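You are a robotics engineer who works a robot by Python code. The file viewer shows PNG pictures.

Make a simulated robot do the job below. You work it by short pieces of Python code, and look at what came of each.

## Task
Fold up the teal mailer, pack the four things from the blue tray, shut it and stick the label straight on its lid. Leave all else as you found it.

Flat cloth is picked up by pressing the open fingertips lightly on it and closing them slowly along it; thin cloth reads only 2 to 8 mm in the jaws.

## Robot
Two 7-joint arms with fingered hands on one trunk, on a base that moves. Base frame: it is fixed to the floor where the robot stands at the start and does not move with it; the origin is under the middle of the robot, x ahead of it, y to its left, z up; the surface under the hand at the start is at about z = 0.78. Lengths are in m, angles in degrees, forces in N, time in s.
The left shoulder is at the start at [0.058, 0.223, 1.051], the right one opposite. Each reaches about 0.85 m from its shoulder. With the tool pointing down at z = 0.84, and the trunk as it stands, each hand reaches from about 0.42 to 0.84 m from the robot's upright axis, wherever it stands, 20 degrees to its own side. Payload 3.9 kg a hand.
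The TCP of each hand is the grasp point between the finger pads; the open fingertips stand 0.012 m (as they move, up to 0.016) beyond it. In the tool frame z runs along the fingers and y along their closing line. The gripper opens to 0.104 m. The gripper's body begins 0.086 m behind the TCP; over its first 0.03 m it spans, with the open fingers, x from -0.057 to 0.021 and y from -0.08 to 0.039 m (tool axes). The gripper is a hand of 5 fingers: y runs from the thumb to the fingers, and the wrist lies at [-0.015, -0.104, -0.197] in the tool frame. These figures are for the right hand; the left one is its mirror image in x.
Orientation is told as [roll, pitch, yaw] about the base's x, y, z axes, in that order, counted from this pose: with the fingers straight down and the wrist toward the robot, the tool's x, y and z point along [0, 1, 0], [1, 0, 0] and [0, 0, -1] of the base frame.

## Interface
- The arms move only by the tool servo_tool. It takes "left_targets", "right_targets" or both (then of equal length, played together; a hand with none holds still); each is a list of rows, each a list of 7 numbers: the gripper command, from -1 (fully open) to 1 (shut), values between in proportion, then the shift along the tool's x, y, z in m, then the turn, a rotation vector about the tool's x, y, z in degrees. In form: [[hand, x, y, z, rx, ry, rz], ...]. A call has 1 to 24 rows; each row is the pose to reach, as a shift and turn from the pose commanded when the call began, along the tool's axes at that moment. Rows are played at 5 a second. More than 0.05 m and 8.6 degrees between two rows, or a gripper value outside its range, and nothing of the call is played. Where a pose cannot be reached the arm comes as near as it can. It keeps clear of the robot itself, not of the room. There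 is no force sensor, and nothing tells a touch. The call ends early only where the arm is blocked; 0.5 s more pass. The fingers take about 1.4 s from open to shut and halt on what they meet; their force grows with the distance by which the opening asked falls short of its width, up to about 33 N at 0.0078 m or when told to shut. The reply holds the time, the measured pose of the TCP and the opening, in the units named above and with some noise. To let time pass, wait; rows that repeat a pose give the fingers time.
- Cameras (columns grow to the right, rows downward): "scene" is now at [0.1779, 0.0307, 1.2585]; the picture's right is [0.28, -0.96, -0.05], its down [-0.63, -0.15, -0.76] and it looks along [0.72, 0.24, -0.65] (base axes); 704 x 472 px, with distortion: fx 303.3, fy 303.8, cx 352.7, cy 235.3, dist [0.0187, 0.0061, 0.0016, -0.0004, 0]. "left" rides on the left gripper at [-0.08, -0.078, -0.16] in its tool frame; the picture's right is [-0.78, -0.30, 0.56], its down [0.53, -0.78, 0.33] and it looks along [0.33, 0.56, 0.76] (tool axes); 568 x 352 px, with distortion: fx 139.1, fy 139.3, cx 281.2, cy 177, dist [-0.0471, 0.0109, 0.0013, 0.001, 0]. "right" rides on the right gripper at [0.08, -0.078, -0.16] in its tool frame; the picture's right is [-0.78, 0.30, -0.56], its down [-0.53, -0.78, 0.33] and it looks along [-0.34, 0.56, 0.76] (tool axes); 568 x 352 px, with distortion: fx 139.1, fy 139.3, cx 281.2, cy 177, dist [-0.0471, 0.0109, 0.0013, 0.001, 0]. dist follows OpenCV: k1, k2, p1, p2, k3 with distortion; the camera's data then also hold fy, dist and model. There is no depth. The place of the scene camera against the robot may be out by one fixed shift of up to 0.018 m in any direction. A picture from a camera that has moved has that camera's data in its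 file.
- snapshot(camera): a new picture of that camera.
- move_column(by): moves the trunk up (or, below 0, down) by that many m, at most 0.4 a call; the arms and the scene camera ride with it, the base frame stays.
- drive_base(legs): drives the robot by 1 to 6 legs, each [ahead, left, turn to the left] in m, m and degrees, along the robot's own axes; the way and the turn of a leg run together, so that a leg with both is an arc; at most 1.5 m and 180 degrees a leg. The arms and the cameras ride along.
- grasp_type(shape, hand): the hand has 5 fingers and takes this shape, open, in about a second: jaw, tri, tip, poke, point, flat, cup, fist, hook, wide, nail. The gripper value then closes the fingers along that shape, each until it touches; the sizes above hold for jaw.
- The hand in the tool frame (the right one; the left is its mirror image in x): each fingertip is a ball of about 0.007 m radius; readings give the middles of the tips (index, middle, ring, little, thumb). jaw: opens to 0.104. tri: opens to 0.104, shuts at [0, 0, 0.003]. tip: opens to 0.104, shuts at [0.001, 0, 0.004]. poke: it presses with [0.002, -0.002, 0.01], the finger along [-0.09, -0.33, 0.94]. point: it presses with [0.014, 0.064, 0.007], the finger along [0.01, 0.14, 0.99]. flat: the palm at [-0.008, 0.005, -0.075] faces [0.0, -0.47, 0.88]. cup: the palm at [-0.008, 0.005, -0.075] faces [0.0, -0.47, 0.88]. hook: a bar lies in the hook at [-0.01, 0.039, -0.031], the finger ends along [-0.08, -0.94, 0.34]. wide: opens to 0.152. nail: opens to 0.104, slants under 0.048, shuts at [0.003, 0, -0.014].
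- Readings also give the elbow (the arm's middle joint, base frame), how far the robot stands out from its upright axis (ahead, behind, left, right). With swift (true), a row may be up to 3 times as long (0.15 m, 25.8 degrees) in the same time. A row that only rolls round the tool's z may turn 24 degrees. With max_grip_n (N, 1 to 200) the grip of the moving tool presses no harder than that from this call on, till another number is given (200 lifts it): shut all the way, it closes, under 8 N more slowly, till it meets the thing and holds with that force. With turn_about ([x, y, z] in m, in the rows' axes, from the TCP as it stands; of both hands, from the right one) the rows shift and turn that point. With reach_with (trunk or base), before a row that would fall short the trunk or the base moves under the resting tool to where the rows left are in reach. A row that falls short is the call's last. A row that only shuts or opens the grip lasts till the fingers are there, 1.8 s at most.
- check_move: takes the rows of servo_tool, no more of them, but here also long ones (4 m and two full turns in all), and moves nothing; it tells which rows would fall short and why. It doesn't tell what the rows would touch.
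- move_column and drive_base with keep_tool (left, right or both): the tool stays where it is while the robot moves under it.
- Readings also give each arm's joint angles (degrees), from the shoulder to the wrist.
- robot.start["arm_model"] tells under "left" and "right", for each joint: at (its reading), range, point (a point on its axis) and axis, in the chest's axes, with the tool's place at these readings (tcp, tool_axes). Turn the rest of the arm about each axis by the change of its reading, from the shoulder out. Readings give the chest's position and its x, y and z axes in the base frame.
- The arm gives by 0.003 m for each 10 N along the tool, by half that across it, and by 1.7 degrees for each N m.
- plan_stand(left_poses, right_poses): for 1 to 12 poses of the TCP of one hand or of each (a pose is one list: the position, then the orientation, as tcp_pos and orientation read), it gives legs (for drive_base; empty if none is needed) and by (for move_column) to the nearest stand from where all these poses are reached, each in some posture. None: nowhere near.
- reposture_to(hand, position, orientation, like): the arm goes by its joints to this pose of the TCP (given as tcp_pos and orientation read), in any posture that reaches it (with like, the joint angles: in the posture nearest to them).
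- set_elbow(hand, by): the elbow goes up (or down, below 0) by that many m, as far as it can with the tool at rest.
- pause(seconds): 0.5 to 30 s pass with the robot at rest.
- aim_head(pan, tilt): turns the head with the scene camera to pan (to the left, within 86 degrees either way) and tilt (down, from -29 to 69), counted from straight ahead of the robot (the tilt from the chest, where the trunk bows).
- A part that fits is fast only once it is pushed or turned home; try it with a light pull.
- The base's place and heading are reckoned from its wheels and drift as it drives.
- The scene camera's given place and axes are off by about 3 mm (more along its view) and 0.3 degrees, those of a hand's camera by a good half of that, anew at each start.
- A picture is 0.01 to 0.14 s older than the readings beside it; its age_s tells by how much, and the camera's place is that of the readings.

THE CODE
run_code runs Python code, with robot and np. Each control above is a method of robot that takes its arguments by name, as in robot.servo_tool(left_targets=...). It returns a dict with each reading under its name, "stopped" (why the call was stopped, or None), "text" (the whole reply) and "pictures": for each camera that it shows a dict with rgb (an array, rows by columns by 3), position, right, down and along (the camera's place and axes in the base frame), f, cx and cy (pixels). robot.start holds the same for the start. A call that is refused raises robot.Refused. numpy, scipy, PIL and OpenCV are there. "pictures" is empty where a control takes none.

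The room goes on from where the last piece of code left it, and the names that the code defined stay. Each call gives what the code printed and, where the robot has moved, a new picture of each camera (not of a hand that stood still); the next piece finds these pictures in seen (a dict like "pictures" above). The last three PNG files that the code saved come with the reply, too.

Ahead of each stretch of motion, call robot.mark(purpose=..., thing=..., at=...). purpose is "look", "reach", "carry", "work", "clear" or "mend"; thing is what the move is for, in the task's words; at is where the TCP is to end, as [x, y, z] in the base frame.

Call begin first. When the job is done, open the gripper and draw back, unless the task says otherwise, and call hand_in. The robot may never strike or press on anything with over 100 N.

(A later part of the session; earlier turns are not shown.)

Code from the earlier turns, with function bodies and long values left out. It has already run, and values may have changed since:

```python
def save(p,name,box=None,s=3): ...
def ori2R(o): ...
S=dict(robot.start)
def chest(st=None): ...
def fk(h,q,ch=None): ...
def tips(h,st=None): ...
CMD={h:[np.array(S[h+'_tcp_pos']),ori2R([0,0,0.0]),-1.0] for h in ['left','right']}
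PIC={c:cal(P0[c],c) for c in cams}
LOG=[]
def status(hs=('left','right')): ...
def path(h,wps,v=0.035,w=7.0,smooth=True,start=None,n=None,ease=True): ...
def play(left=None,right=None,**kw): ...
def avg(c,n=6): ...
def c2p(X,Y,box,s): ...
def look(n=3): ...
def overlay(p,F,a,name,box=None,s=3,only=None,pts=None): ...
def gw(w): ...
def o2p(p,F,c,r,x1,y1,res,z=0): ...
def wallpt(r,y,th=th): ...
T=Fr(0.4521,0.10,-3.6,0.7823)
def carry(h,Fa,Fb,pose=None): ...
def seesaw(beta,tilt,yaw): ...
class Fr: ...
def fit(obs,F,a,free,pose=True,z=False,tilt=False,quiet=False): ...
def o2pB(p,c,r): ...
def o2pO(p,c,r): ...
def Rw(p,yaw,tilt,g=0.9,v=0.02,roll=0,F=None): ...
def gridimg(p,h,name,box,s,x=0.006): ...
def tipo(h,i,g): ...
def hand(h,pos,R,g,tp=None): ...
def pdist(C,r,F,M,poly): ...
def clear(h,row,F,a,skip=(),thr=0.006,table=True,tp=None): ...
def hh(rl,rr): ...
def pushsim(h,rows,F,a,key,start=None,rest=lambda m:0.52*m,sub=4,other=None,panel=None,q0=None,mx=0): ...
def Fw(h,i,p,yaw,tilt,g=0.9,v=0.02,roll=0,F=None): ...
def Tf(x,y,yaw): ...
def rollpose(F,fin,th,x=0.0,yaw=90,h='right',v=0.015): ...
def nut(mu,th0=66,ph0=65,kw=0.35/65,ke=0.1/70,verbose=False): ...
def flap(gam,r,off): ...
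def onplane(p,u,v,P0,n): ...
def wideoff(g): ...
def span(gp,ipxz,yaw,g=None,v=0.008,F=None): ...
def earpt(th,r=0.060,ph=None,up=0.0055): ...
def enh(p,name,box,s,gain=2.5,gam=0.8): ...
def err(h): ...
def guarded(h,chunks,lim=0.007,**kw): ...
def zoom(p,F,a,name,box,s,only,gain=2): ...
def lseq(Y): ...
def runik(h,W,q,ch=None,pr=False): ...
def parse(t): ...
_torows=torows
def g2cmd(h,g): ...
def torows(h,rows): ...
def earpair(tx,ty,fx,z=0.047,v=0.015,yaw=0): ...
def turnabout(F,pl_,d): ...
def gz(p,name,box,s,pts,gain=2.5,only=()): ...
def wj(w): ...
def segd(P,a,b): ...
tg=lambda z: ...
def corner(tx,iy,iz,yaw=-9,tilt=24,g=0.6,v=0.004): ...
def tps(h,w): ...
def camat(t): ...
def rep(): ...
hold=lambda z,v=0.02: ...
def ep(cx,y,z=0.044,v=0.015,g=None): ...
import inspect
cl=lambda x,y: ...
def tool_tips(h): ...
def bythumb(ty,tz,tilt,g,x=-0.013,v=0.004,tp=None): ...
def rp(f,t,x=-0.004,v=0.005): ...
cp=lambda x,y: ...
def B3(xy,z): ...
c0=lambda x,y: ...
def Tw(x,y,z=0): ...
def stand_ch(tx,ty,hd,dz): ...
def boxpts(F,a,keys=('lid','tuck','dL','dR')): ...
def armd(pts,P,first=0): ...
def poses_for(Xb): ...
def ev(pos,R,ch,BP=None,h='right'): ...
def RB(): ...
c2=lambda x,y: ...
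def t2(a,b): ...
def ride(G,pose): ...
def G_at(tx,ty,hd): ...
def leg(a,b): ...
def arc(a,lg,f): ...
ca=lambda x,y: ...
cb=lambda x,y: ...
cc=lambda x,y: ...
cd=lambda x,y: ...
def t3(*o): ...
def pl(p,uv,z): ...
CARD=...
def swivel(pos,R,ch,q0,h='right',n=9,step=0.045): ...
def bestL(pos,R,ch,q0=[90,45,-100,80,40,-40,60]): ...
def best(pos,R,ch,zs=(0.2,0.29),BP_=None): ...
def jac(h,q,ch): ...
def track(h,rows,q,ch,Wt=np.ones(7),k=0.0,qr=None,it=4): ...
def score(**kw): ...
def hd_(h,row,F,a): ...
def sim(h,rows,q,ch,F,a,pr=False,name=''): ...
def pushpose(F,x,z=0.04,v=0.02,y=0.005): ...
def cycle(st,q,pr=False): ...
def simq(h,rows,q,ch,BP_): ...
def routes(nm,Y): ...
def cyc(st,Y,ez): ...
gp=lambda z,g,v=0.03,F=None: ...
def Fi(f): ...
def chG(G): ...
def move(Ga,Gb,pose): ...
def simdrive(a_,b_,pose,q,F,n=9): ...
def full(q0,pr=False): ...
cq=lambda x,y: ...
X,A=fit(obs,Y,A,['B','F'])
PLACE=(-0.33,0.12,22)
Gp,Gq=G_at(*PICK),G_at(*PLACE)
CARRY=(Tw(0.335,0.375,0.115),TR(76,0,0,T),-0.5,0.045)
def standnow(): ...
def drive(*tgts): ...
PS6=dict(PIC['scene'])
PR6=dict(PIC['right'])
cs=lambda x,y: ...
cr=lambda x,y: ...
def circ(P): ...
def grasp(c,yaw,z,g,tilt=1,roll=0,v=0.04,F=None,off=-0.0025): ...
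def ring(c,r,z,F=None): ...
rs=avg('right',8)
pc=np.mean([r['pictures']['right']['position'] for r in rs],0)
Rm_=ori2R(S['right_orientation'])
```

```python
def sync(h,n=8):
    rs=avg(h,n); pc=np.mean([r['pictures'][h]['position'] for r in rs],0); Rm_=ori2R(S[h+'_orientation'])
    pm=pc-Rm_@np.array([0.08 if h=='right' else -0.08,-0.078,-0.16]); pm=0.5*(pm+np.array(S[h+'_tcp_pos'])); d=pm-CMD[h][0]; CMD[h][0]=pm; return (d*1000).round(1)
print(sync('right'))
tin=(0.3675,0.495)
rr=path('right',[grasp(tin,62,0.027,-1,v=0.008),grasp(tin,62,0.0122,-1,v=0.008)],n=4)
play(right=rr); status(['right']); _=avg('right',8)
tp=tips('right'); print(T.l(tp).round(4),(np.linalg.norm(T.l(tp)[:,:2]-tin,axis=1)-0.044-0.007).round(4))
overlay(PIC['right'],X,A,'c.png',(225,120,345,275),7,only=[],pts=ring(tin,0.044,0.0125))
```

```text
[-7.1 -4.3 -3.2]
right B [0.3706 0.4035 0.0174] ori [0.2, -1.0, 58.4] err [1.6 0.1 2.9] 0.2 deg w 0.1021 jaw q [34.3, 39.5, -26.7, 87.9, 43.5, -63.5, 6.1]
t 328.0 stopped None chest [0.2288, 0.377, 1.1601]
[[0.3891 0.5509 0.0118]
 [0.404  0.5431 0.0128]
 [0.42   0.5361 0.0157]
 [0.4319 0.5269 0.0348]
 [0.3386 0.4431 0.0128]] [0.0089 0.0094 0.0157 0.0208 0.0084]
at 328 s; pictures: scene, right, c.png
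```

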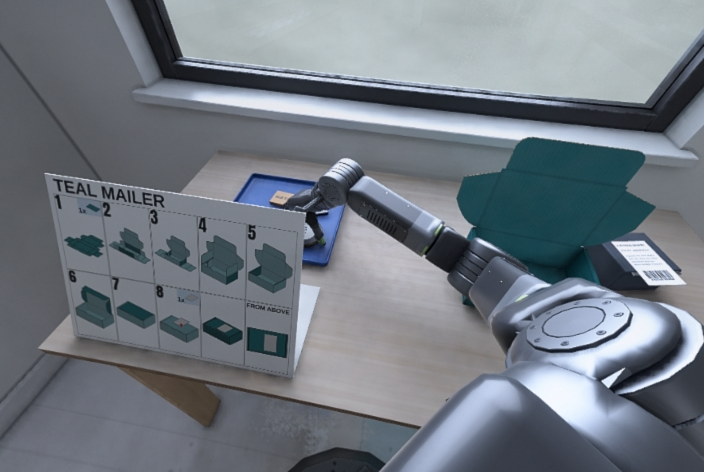

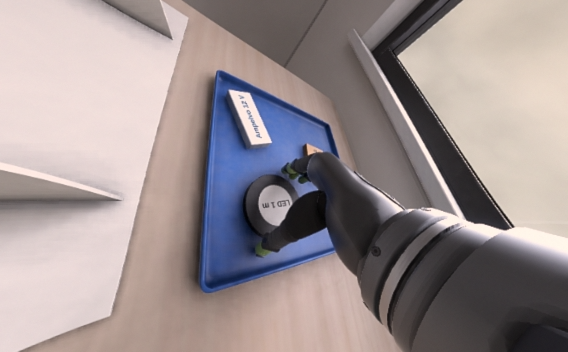

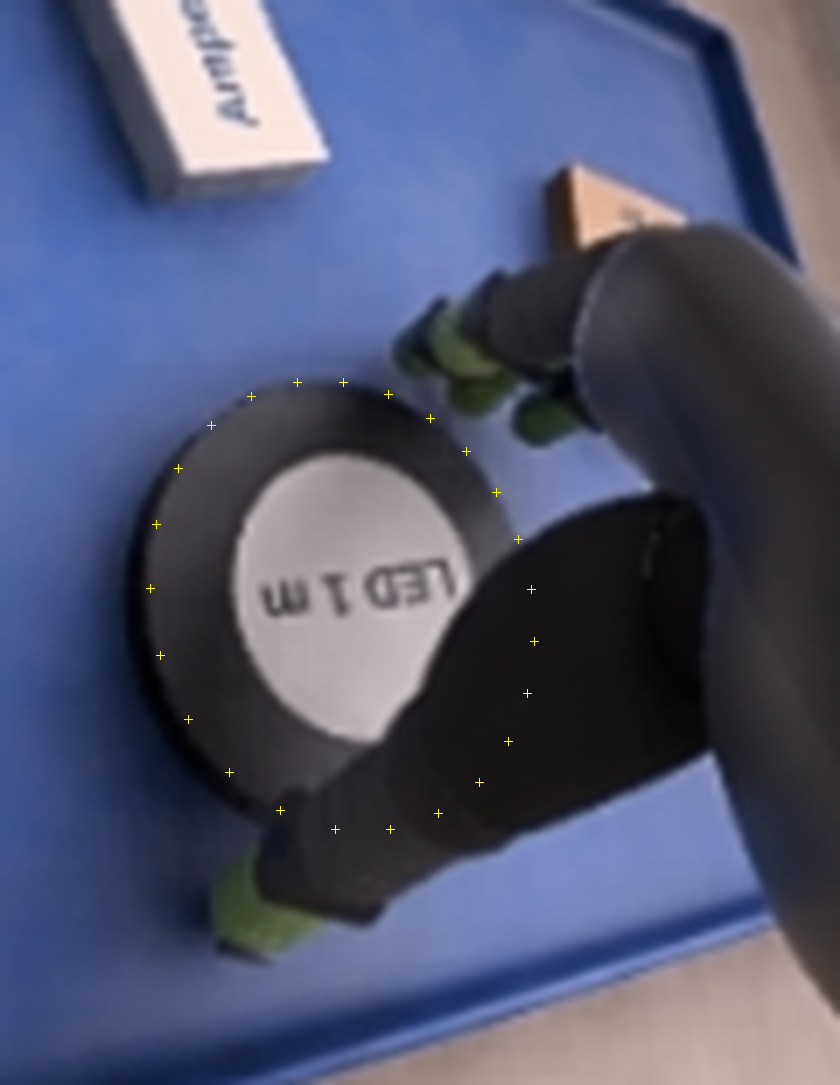

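```python
print(S['right_fingertips']); _=avg('right',20); PR7=dict(PIC['right'])
c7=lambda x,y:c2p(x,y,(225,120),7)
print('white FR top',t3((PR6,cr(266,413)),(PR7,c7(182,176))),'BR top',t3((PR6,cr(408,441)),(PR7,c7(330,157))),'FR bottom',t3((PR6,cr(243,438)),(PR7,c7(150,202))))
print('pad FL top',t3((PR6,cr(665,520)),(PR7,c7(575,164))),'+scene',t3((PS6,cs(158,340)),(PR7,c7(575,164))))
print('reel label',t3((PR6,cr(340,780)),(PR7,c7(357,598))))
for z in (0.013,0.016,0.019): print(z,circ([pl(PR7,c7(*q),z) for q in [(233,580),(262,485),(335,454),(420,487),(470,575),(350,741),(275,700)]]))
print((np.mean([r['pictures']['right']['position'] for r in avg('right',12)],0)-ori2R(S['right_orientation'])@np.array([0.08,-0.078,-0.16])-CMD['right'][0]).round(4))
enh(PR7,'c.png',(215,80,315,160),11,1.3,0.8)
```

```text
[[0.0059, 0.0585, 0.0043], [-0.0109, 0.0586, 0.0033], [-0.0283, 0.06, 0.0003], [-0.043, 0.0578, -0.0188], [-0.0001, -0.0604, 0.0012]]
white FR top ([0.3312, 0.5792, 0.0178], [[0.0, -0.0], [-0.1, 0.0]]) BR top ([0.3706, 0.5976, 0.0146], [[-0.0, 0.0], [0.0, -0.0]]) FR bottom ([0.3306, 0.5811, 0.0043], [[-0.3, 0.0], [0.5, -0.2]])
pad FL top ([0.453, 0.6177, 0.0176], [[0.1, -0.0], [-0.1, 0.1]]) +scene ([0.4591, 0.6222, 0.0134], [[-0.1, 0.1], [0.2, 0.0]])
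reel label ([0.367, 0.4939, 0.0137], [[-0.2, 0.0], [0.3, -0.1]])
0.013 (array([0.3682, 0.4953]), np.float64(0.0573))
0.016 (array([0.3662, 0.4947]), np.float64(0.0563))
0.019 (array([0.3643, 0.4941]), np.float64(0.0552))
[ 0.0042 -0.0004  0.0015]
at 328 s; pictures: c.png
```

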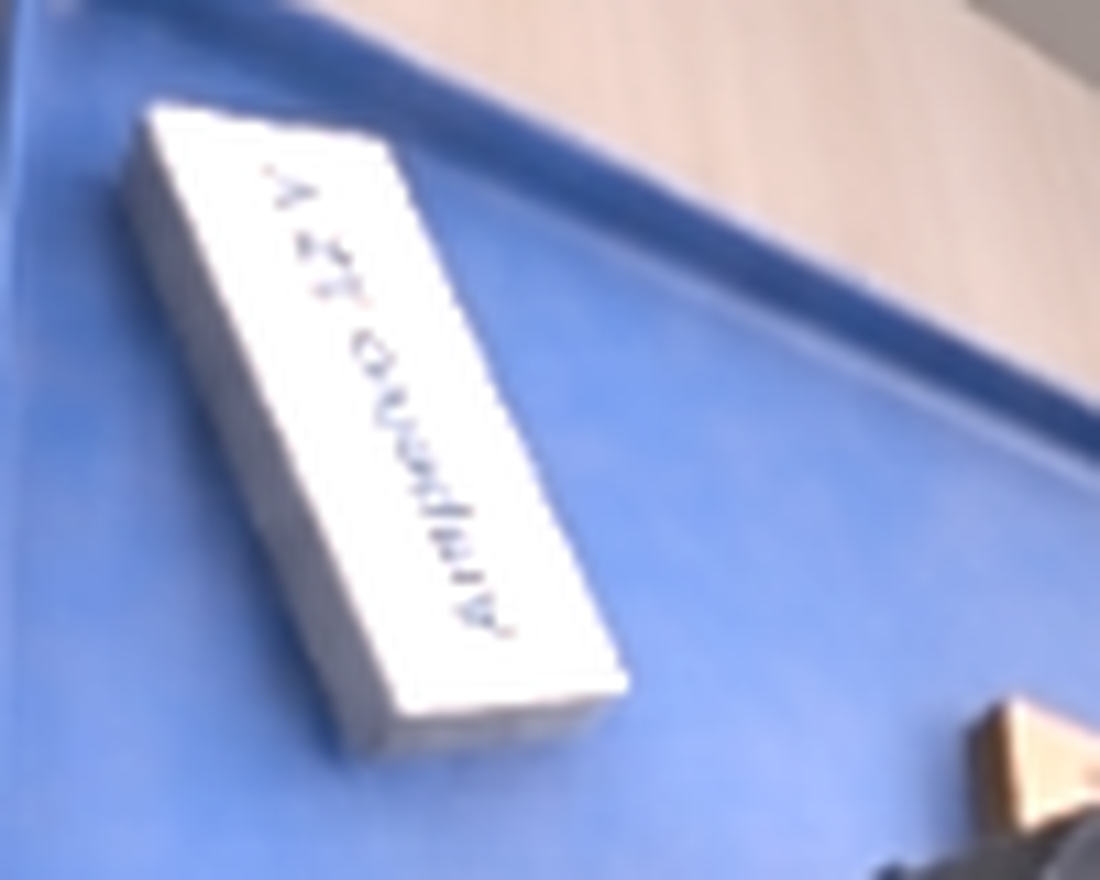

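```python
r0=CMD['right']; pz=r0[0]+[-0.001,0,-0.0037]
play(right=[(pz,r0[1],-1.0),(pz,r0[1],-0.9),(pz,r0[1],0.2)],max_grip_n=14); status(['right']); print(S['right_fingertips']); print(T.l(tips('right')).round(4))
_=avg('right',6); overlay(PIC['right'],X,A,'c.png',(225,120,345,275),7,only=[],pts=ring(tin,0.044,0.0115))
```

```text
right B [0.3701 0.4032 0.0158] ori [0.2, -0.9, 58.4] err [ 2.2 -0.4  5. ] 0.2 deg w 0.096 jaw q [34.3, 39.3, -26.8, 87.7, 43.4, -63.4, 6.0]
t 329.1 stopped None chest [0.2286, 0.3763, 1.16]
[[0.0063, 0.0531, 0.0051], [-0.0108, 0.0526, 0.0036], [-0.0282, 0.0503, -0.0003], [-0.0423, 0.0511, -0.0153], [0.0006, -0.0485, 0.0054]]
[[0.3859 0.5458 0.0093]
 [0.4007 0.5373 0.0107]
 [0.415  0.5271 0.0145]
 [0.4278 0.5209 0.0295]
 [0.3432 0.4534 0.0073]]
at 329 s; pictures: scene, right, c.png
```

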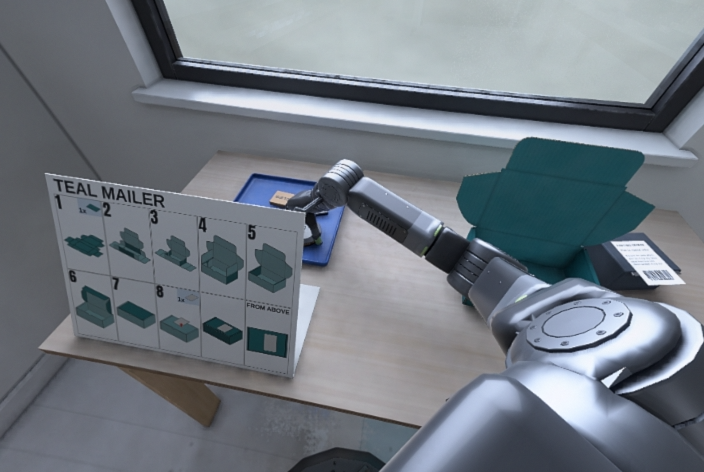

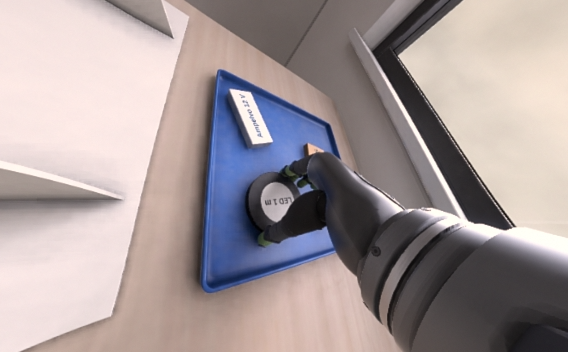

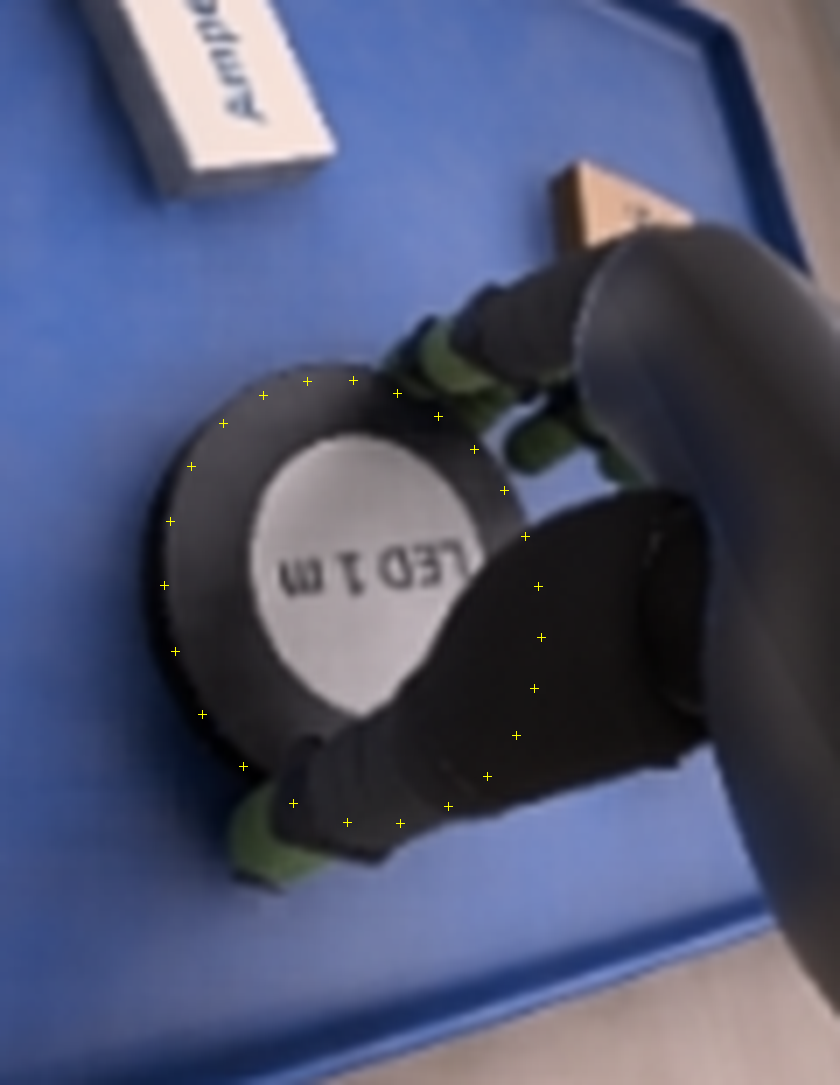

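```python
r0=CMD['right']; P_a=dict(PIC['right'])
robot.mark(purpose='carry',thing='LED reel',at=X.w((0,-0.045,0.013)).tolist())
play(right=path('right',[(r0[0]+[0,0,0.03],r0[1],r0[2],0.01)],n=4)); status(['right']); print(S['right_fingertips'])
_=avg('right',6); save(PIC['right'],'c.png',(225,120,345,275),7); _=avg('scene',6); save(PIC['scene'],'a.png',(270,170,360,270),9)
```

```text
right B [0.3723 0.4061 0.045 ] ori [0.3, -1.0, 58.4] err [3.5 3.  4.2] 0.3 deg w 0.0906 jaw q [36.5, 40.1, -26.2, 90.1, 44.4, -67.3, 7.2]
t 330.3 stopped None chest [0.2299, 0.3794, 1.1596]
[[0.0058, 0.0522, 0.0049], [-0.0108, 0.0526, 0.0036], [-0.0273, 0.0481, 0.0007], [-0.0418, 0.0486, -0.0141], [-0.0004, -0.0484, 0.0034]]
at 330 s; pictures: scene, right, c.png, a.png
```

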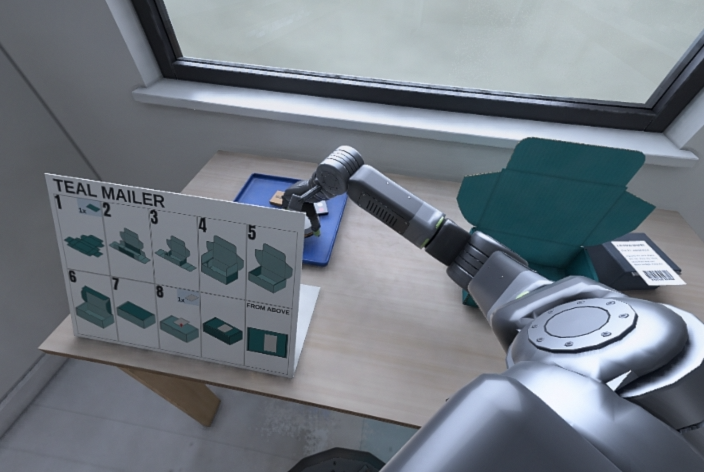

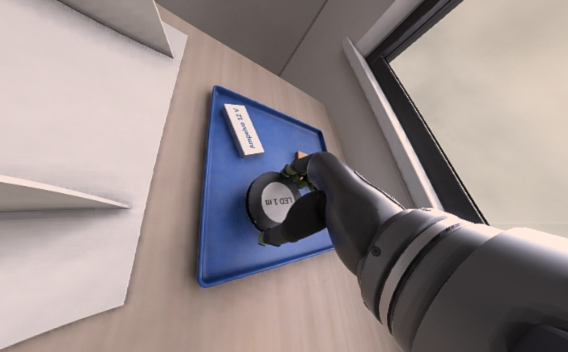

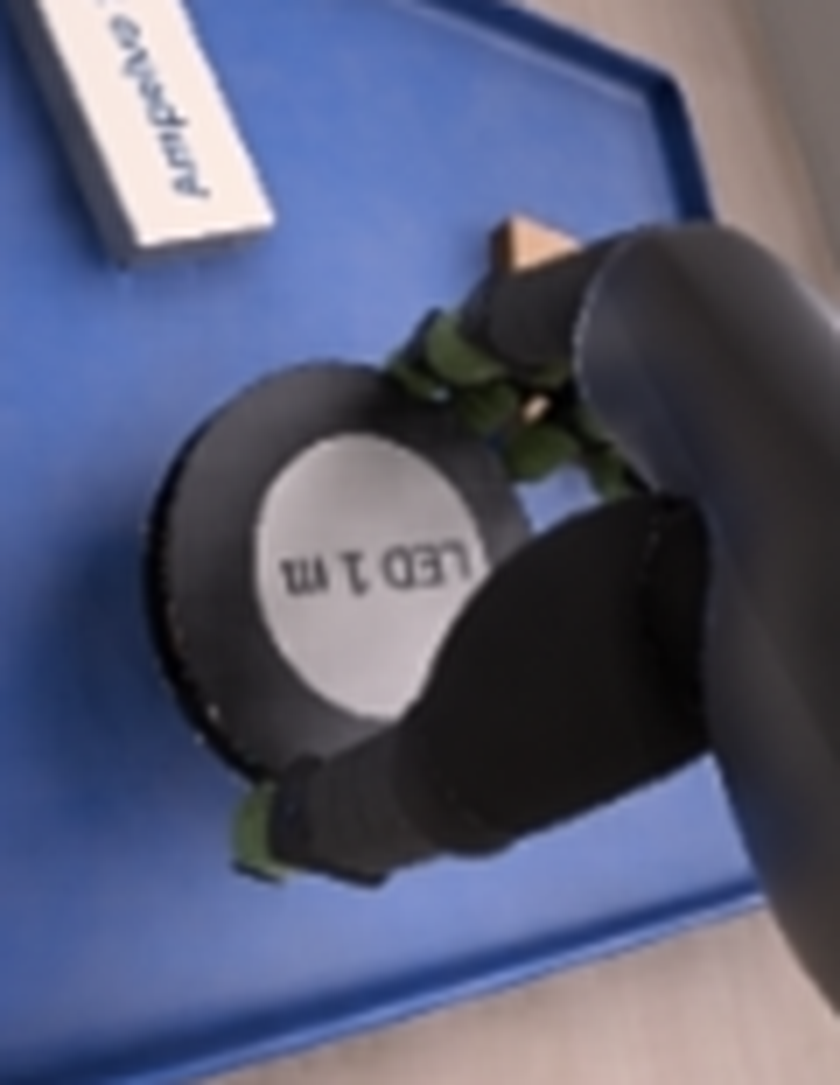

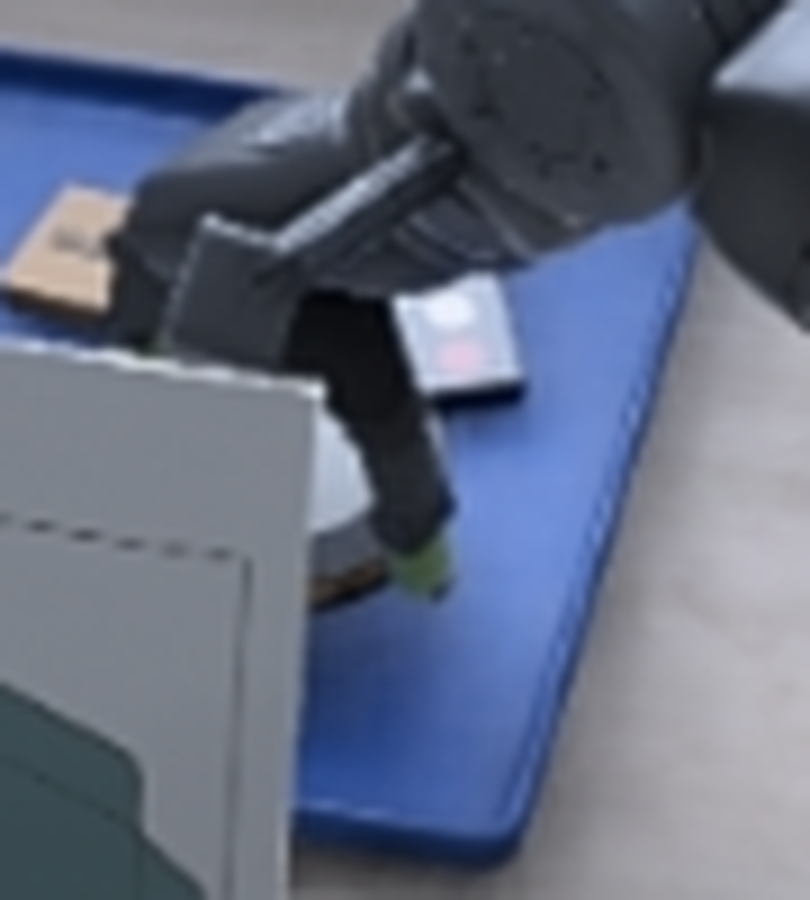

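```python
CMD['right'][0]=CMD['right'][0]+0.7*err('right')
g_=CMD['right'][2]; G=RB(); c_=move(Gp,G,CARRY); c_=(c_[0],c_[1],g_,0.035)
rr=path('right',[c_]); sim('right',rr,S['right_joint angles'],chest(),X,A,False,'carry')
play(right=rr); print(S['right_width'],S['right_joint angles'])
drive(PLACE); look(5); print(S['right_width'])
overlay(PIC['scene'],X,A,'a.png',(200,40,500,300),4,only=['F','B','lid','dL','dR','tuck'])
zoom(PIC['right'],X,A,'c.png',(180,60,440,340),4,['F','iL','iR','B'],2)
```

```text
carry 6 rows e0 margin 36 arm-card 15 arm-lid 15 hand-box 135mm hand-card 6 elbow z 18..24 dq 6 [ 22  63 -12 108  72 -69  -7]
0.0904 [20.6, 63.2, -10.8, 108.0, 71.9, -68.4, -6.6]
drive [[-0.1762, -0.0707, -26.3]] -> [-0.334  0.113 21.7  ] t 334.1 None err [ 2.6  1.5 -0.7] [-0.   4.1 -0.9]
0.091
at 334 s; pictures: scene, right, left, a.png, c.png
```

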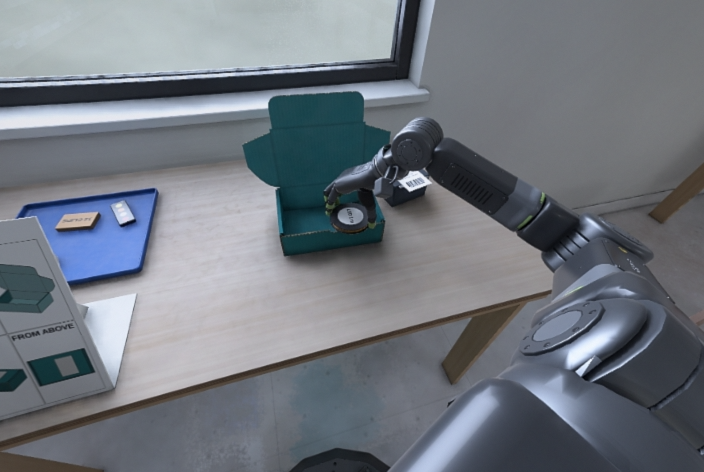

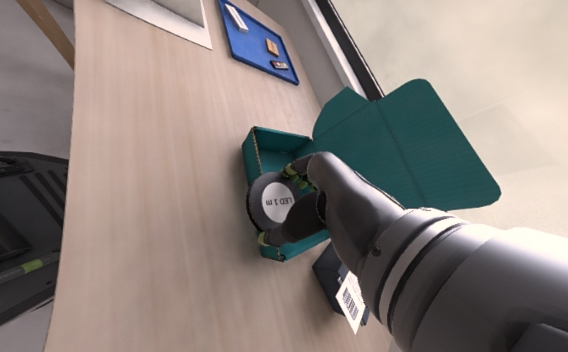

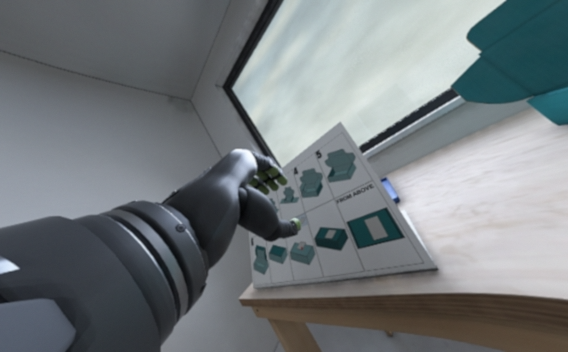

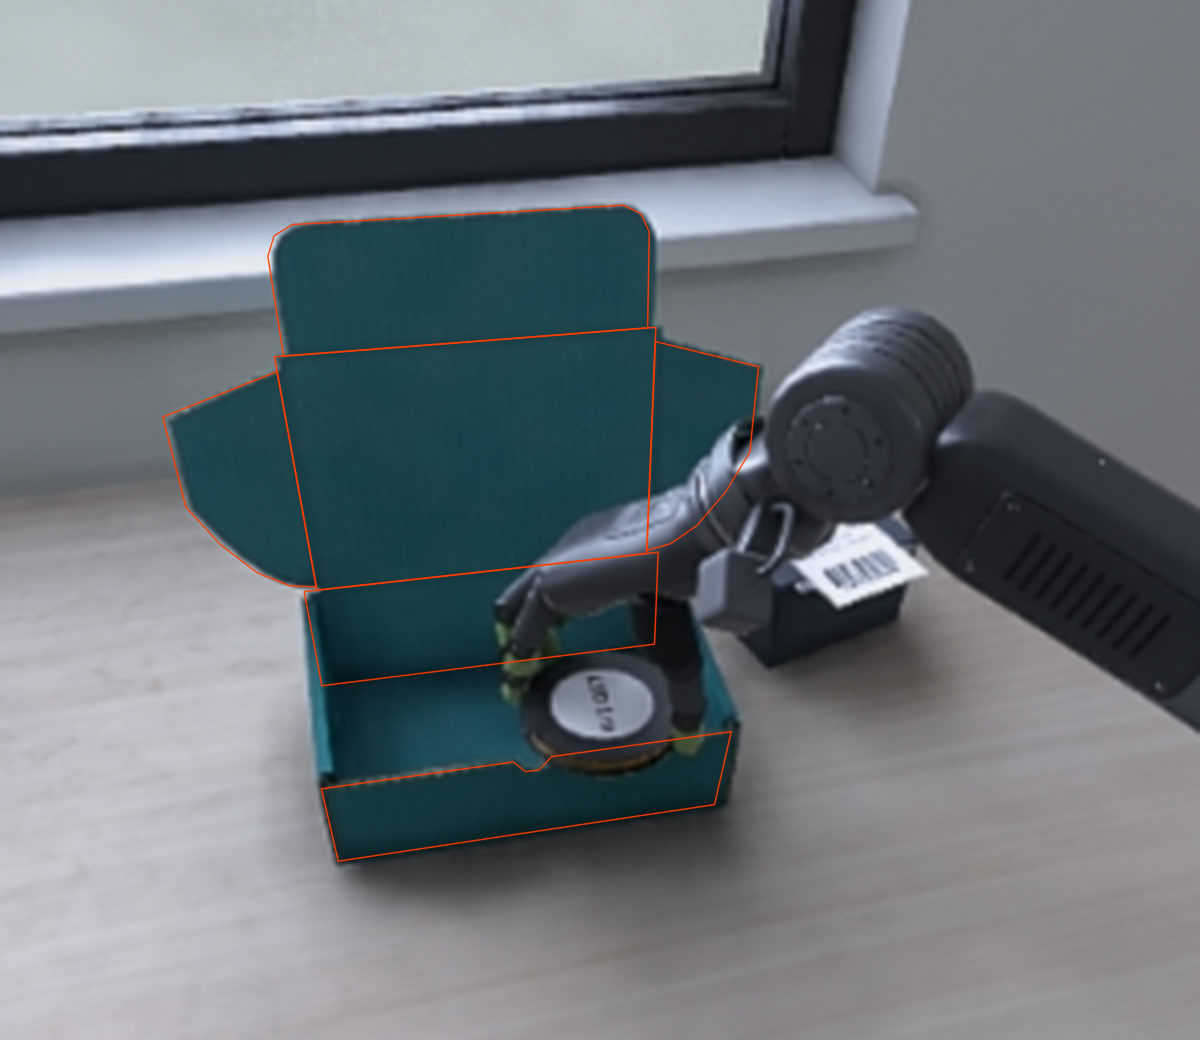

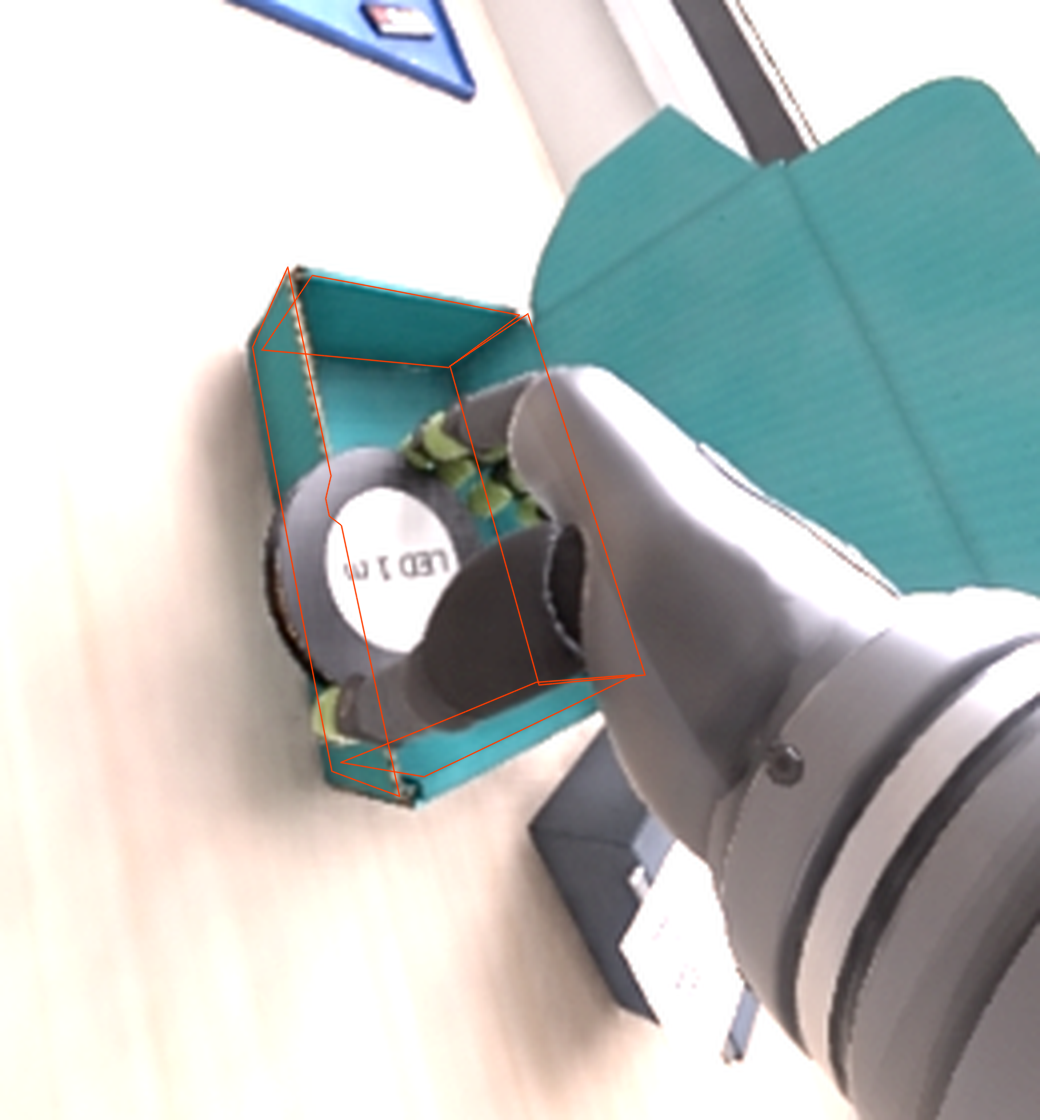

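```python
def refit(obs,free=['F']):
    global X,A
    X,A=fit(obs,X,A,free)
p=PIC['scene']; pr=PIC['right']; cq=lambda x,y:c2p(x,y,(200,40),4); cr=lambda x,y:c2p(x,y,(180,60),4)
refit([(p,cq(168,418),'dL',(0.279,0.175)),(p,cq(762,366),'dR',(0.279,-0.175)),(p,cq(661,326),'lid',(0.3085,-0.109)),(p,cq(337,864),'base',(-0.079,0.121,-0.003)),(p,cq(726,804),'base',(-0.079,-0.121,-0.003)),(p,cq(326,786),'F',(-0.1545,0.117,-0.0015)),(pr,cr(292,269),'F',(-0.1545,0.117,-0.0015)),(pr,cr(402,800),'F',(-0.1545,-0.117,-0.0015)),(pr,cr(668,105),'dL',(0.279,0.175))],['F','B'])
CMD['right'][0]=CMD['right'][0]+0.7*err('right')
c=(-0.004,-0.043); yw=22
w=[grasp(c,yw+4,0.112,g_,F=X,v=0.03),grasp(c,yw,0.085,g_,F=X,v=0.025),grasp(c,yw,0.028,g_,F=X,v=0.025),grasp(c,yw,0.0128,g_,F=X,v=0.007)]
rr=path('right',w); sim('right',[r[:2]+(-0.7,) for r in rr],S['right_joint angles'],chest(),X,A,False,'place')
op=grasp(c,yw,0.0135,-1,F=X); print(clear('right',op,X,A,thr=0.008),clear('right',grasp(c,yw,0.06,-1,F=X),X,A,thr=0.008),[X.l(r[0]).round(3).tolist() for r in rr])
```

```text
pose [0.7702 0.0594 0.7823] T [ 0.32   -0.0206  0.    ] yaw -6.85 pitch 0.0 roll 0.0 {'F': 84.0, 'B': 84.8} res [-0.3, -0.0, 0.1, 0.3, -0.2, 0.5, -0.3, 0.0, -0.6, 0.3, -0.1, 0.2, -0.3, 0.6, 0.5, 0.4, 1.0, -0.2]
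place 11 rows e0 margin 38 arm-card 52 arm-lid 16 hand-box 16mm hand-card 40 elbow z 18..23 dq 5 [ 27  49 -21  89  41 -61  18]
['base:th1.00 3', 'table:th1.00 6'] [] [[-0.085, -0.038, 0.114], [-0.063, -0.039, 0.114], [-0.04, -0.04, 0.113], [-0.018, -0.04, 0.112], [-0.005, -0.041, 0.102], [-0.005, -0.041, 0.078], [-0.005, -0.041, 0.055], [-0.005, -0.041, 0.031], [-0.005, -0.041, 0.022], [-0.005, -0.041, 0.016], [-0.005, -0.041, 0.013]]
at 334 s; pictures: none, as the robot has not moved
```

```python
robot.mark(purpose='carry',thing='LED reel',at=rr[-1][0].tolist())
play(right=rr); print(X.l(tips('right')).round(4),(err('right')*1000).round(1))
r0=CMD['right']
robot.mark(purpose='clear',thing='LED reel',at=X.w((-0.03,-0.04,0.115)).tolist())
play(right=[(r0[0],r0[1],-1.0)]); print(S['right_width'])
G=RB(); c_=move(Gp,G,CARRY); c_=(c_[0],c_[1],-0.45,0.04)
rr=path('right',[(r0[0]+[0,0,0.03],r0[1],-1.0,0.02),(r0[0]+[0,0,0.092],r0[1],-0.75,0.035),c_])
play(right=rr); look(4); status(['right'])
overlay(PIC['scene'],X,A,'a.png',(250,140,420,280),6,only=['F'],pts=ring(c,0.044,0.012,X))
zoom(PIC['right'],X,A,'c.png',(200,100,400,300),5,['F'],2.5)
```

```text
[[ 0.0442 -0.0121  0.0092]
 [ 0.049  -0.0285  0.0096]
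 [ 0.0528 -0.0443  0.0132]
 [ 0.0584 -0.0577  0.028 ]
 [-0.0464 -0.0556  0.0083]] [3.3 3.1 0.1]
0.1039
right B [ 0.0511 -0.066   0.1175] ori [-0.2, -0.2, 46.0] err [3.  1.2 0.2] 0.3 deg w 0.0779 jaw q [20.5, 63.7, -10.8, 108.2, 72.0, -68.2, -6.3]
t 340.4 stopped None chest [0.1117, 0.2316, 1.1592]
at 340 s; pictures: scene, right, a.png, c.png
```

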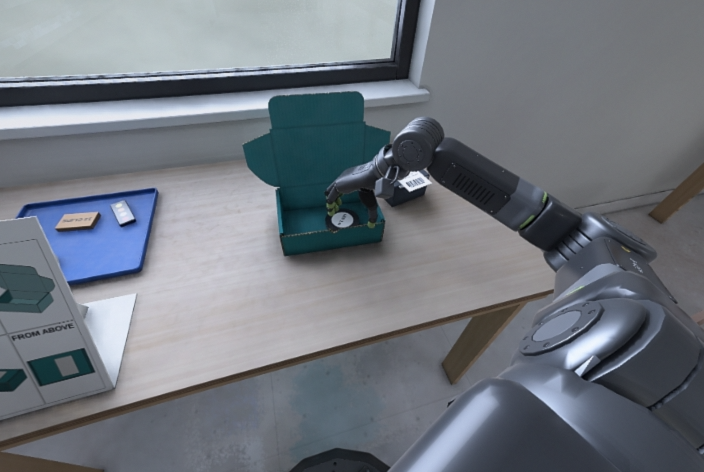

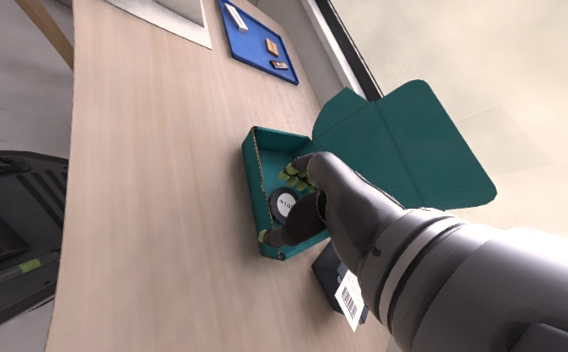

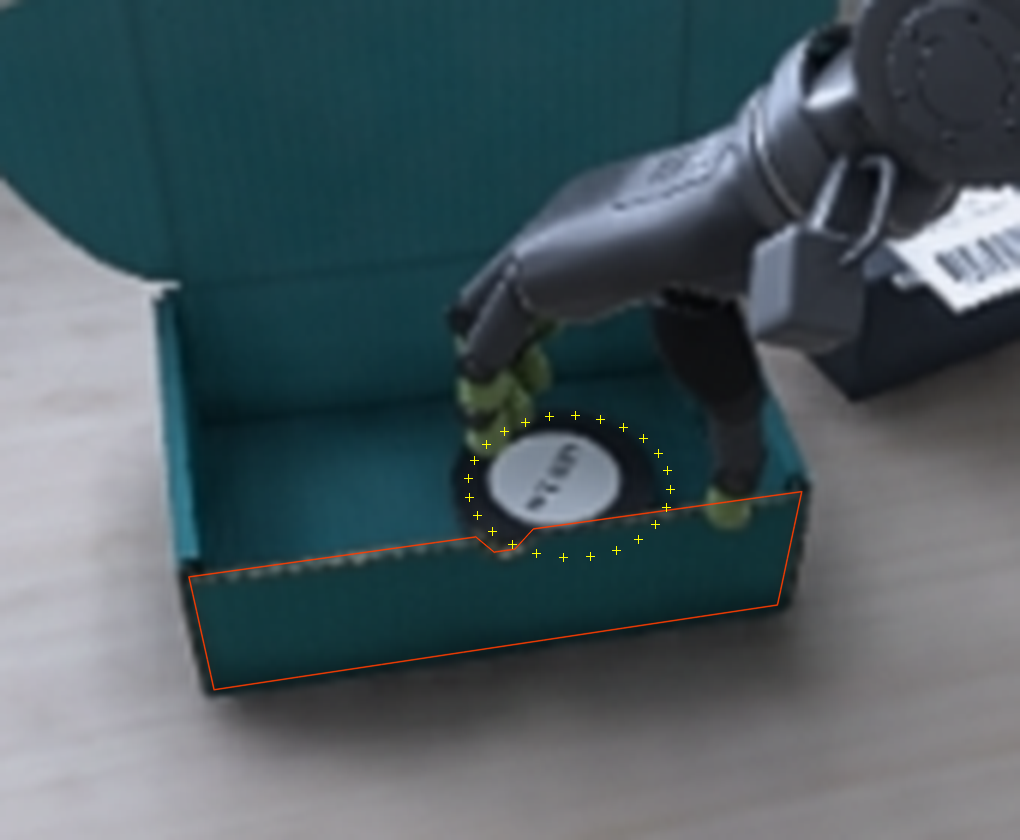

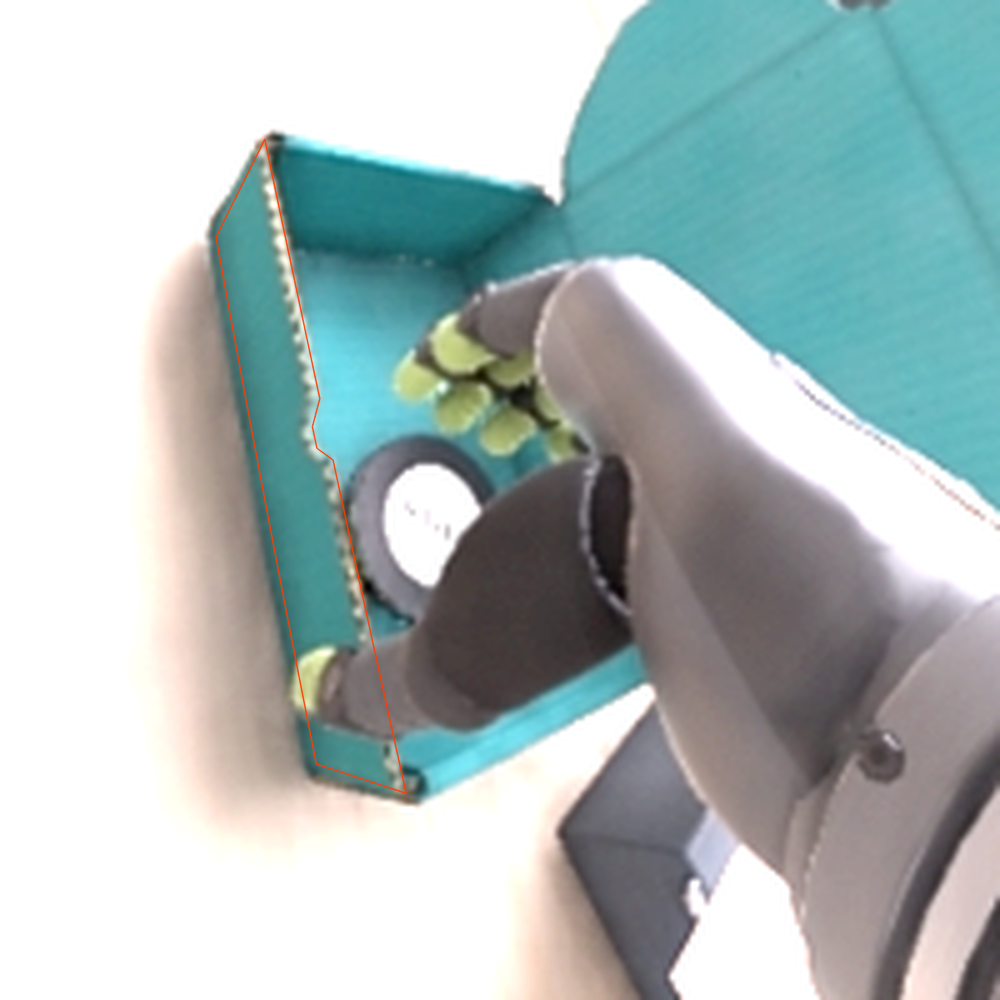

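```python
wh=np.array([0.3325,0.633]); ax=np.array([np.cos(np.radians(111)),np.sin(np.radians(111))])
robot.mark(purpose='reach',thing='white box in the blue tray',at=Tw(*wh,0.013).tolist())
drive((-0.235,0.262,51)); look(6); print(sync('right'))
PR8=dict(PIC['right']); PS8=dict(PIC['scene'])
def rect(c,L,W,yaw,z,F=None):
    F=F or T; u=np.array([np.cos(np.radians(yaw)),np.sin(np.radians(yaw))]); n=np.array([-u[1],u[0]])
    return F.w(np.array([[*(np.array(c)+a_*L/2*u+b_*W/2*n),z] for a_,b_ in [(1,1),(1,-1),(-1,-1),(-1,1)]]))
overlay(PR8,X,A,'c.png',(240,95,325,200),10,only=[],pts=rect(wh,0.1,0.0405,111,0.0145))
overlay(PS8,X,A,'a.png',(0,140,400,400),3,only=[],pts=np.r_[CARD[-42:-20:3],rect((0.4755,0.5806),0.075,0.05,82.3,0.013)])
for yw,ro,of in [(21,6,0.006),(28,6,0.006),(33,5,0.006),(28,9,0.012)]:
    c=wh-ax*of
    w=[grasp((0.385,0.52),60,0.075,-0.4,1,ro,0.045),grasp(c+[0.016,-0.012],yw+4,0.045,-0.35,1,ro),grasp(c,yw,0.03,-0.3,1,ro,0.02),grasp(c,yw,0.013,-0.3,1,ro,0.01)]
    sim('right',path('right',w),S['right_joint angles'],chest(),X,A,False,str((yw,ro,of)))
```

```text
drive [[0.1701, 0.0613, 29.3]] -> [-0.23  0.27 51.7 ] t 342.7 None err [0.6 1.5 0.1] [-3.9  1.6 -1.5]
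[-0.2  1.5  0.8]
(21, 6, 0.006) 12 rows e0 margin 36 arm-card 7 arm-lid 15 hand-box 163mm hand-card 2 elbow z 16..22 dq 10 [ 46  18 -34  73   7 -77  59]
(28, 6, 0.006) 11 rows e0 margin 40 arm-card 8 arm-lid 15 hand-box 163mm hand-card 3 elbow z 16..22 dq 10 [ 45  20 -34  74  12 -73  52]
(33, 5, 0.006) 11 rows e0 margin 40 arm-card 8 arm-lid 15 hand-box 163mm hand-card 4 elbow z 16..22 dq 9 [ 45  21 -34  74  14 -71  46]
(28, 9, 0.012) 12 rows e0 margin 40 arm-card 8 arm-lid 14 hand-box 161mm hand-card 4 elbow z 15..23 dq 10 [ 43  22 -32  76  14 -71  52]
at 343 s; pictures: scene, right, left, c.png, a.png
```

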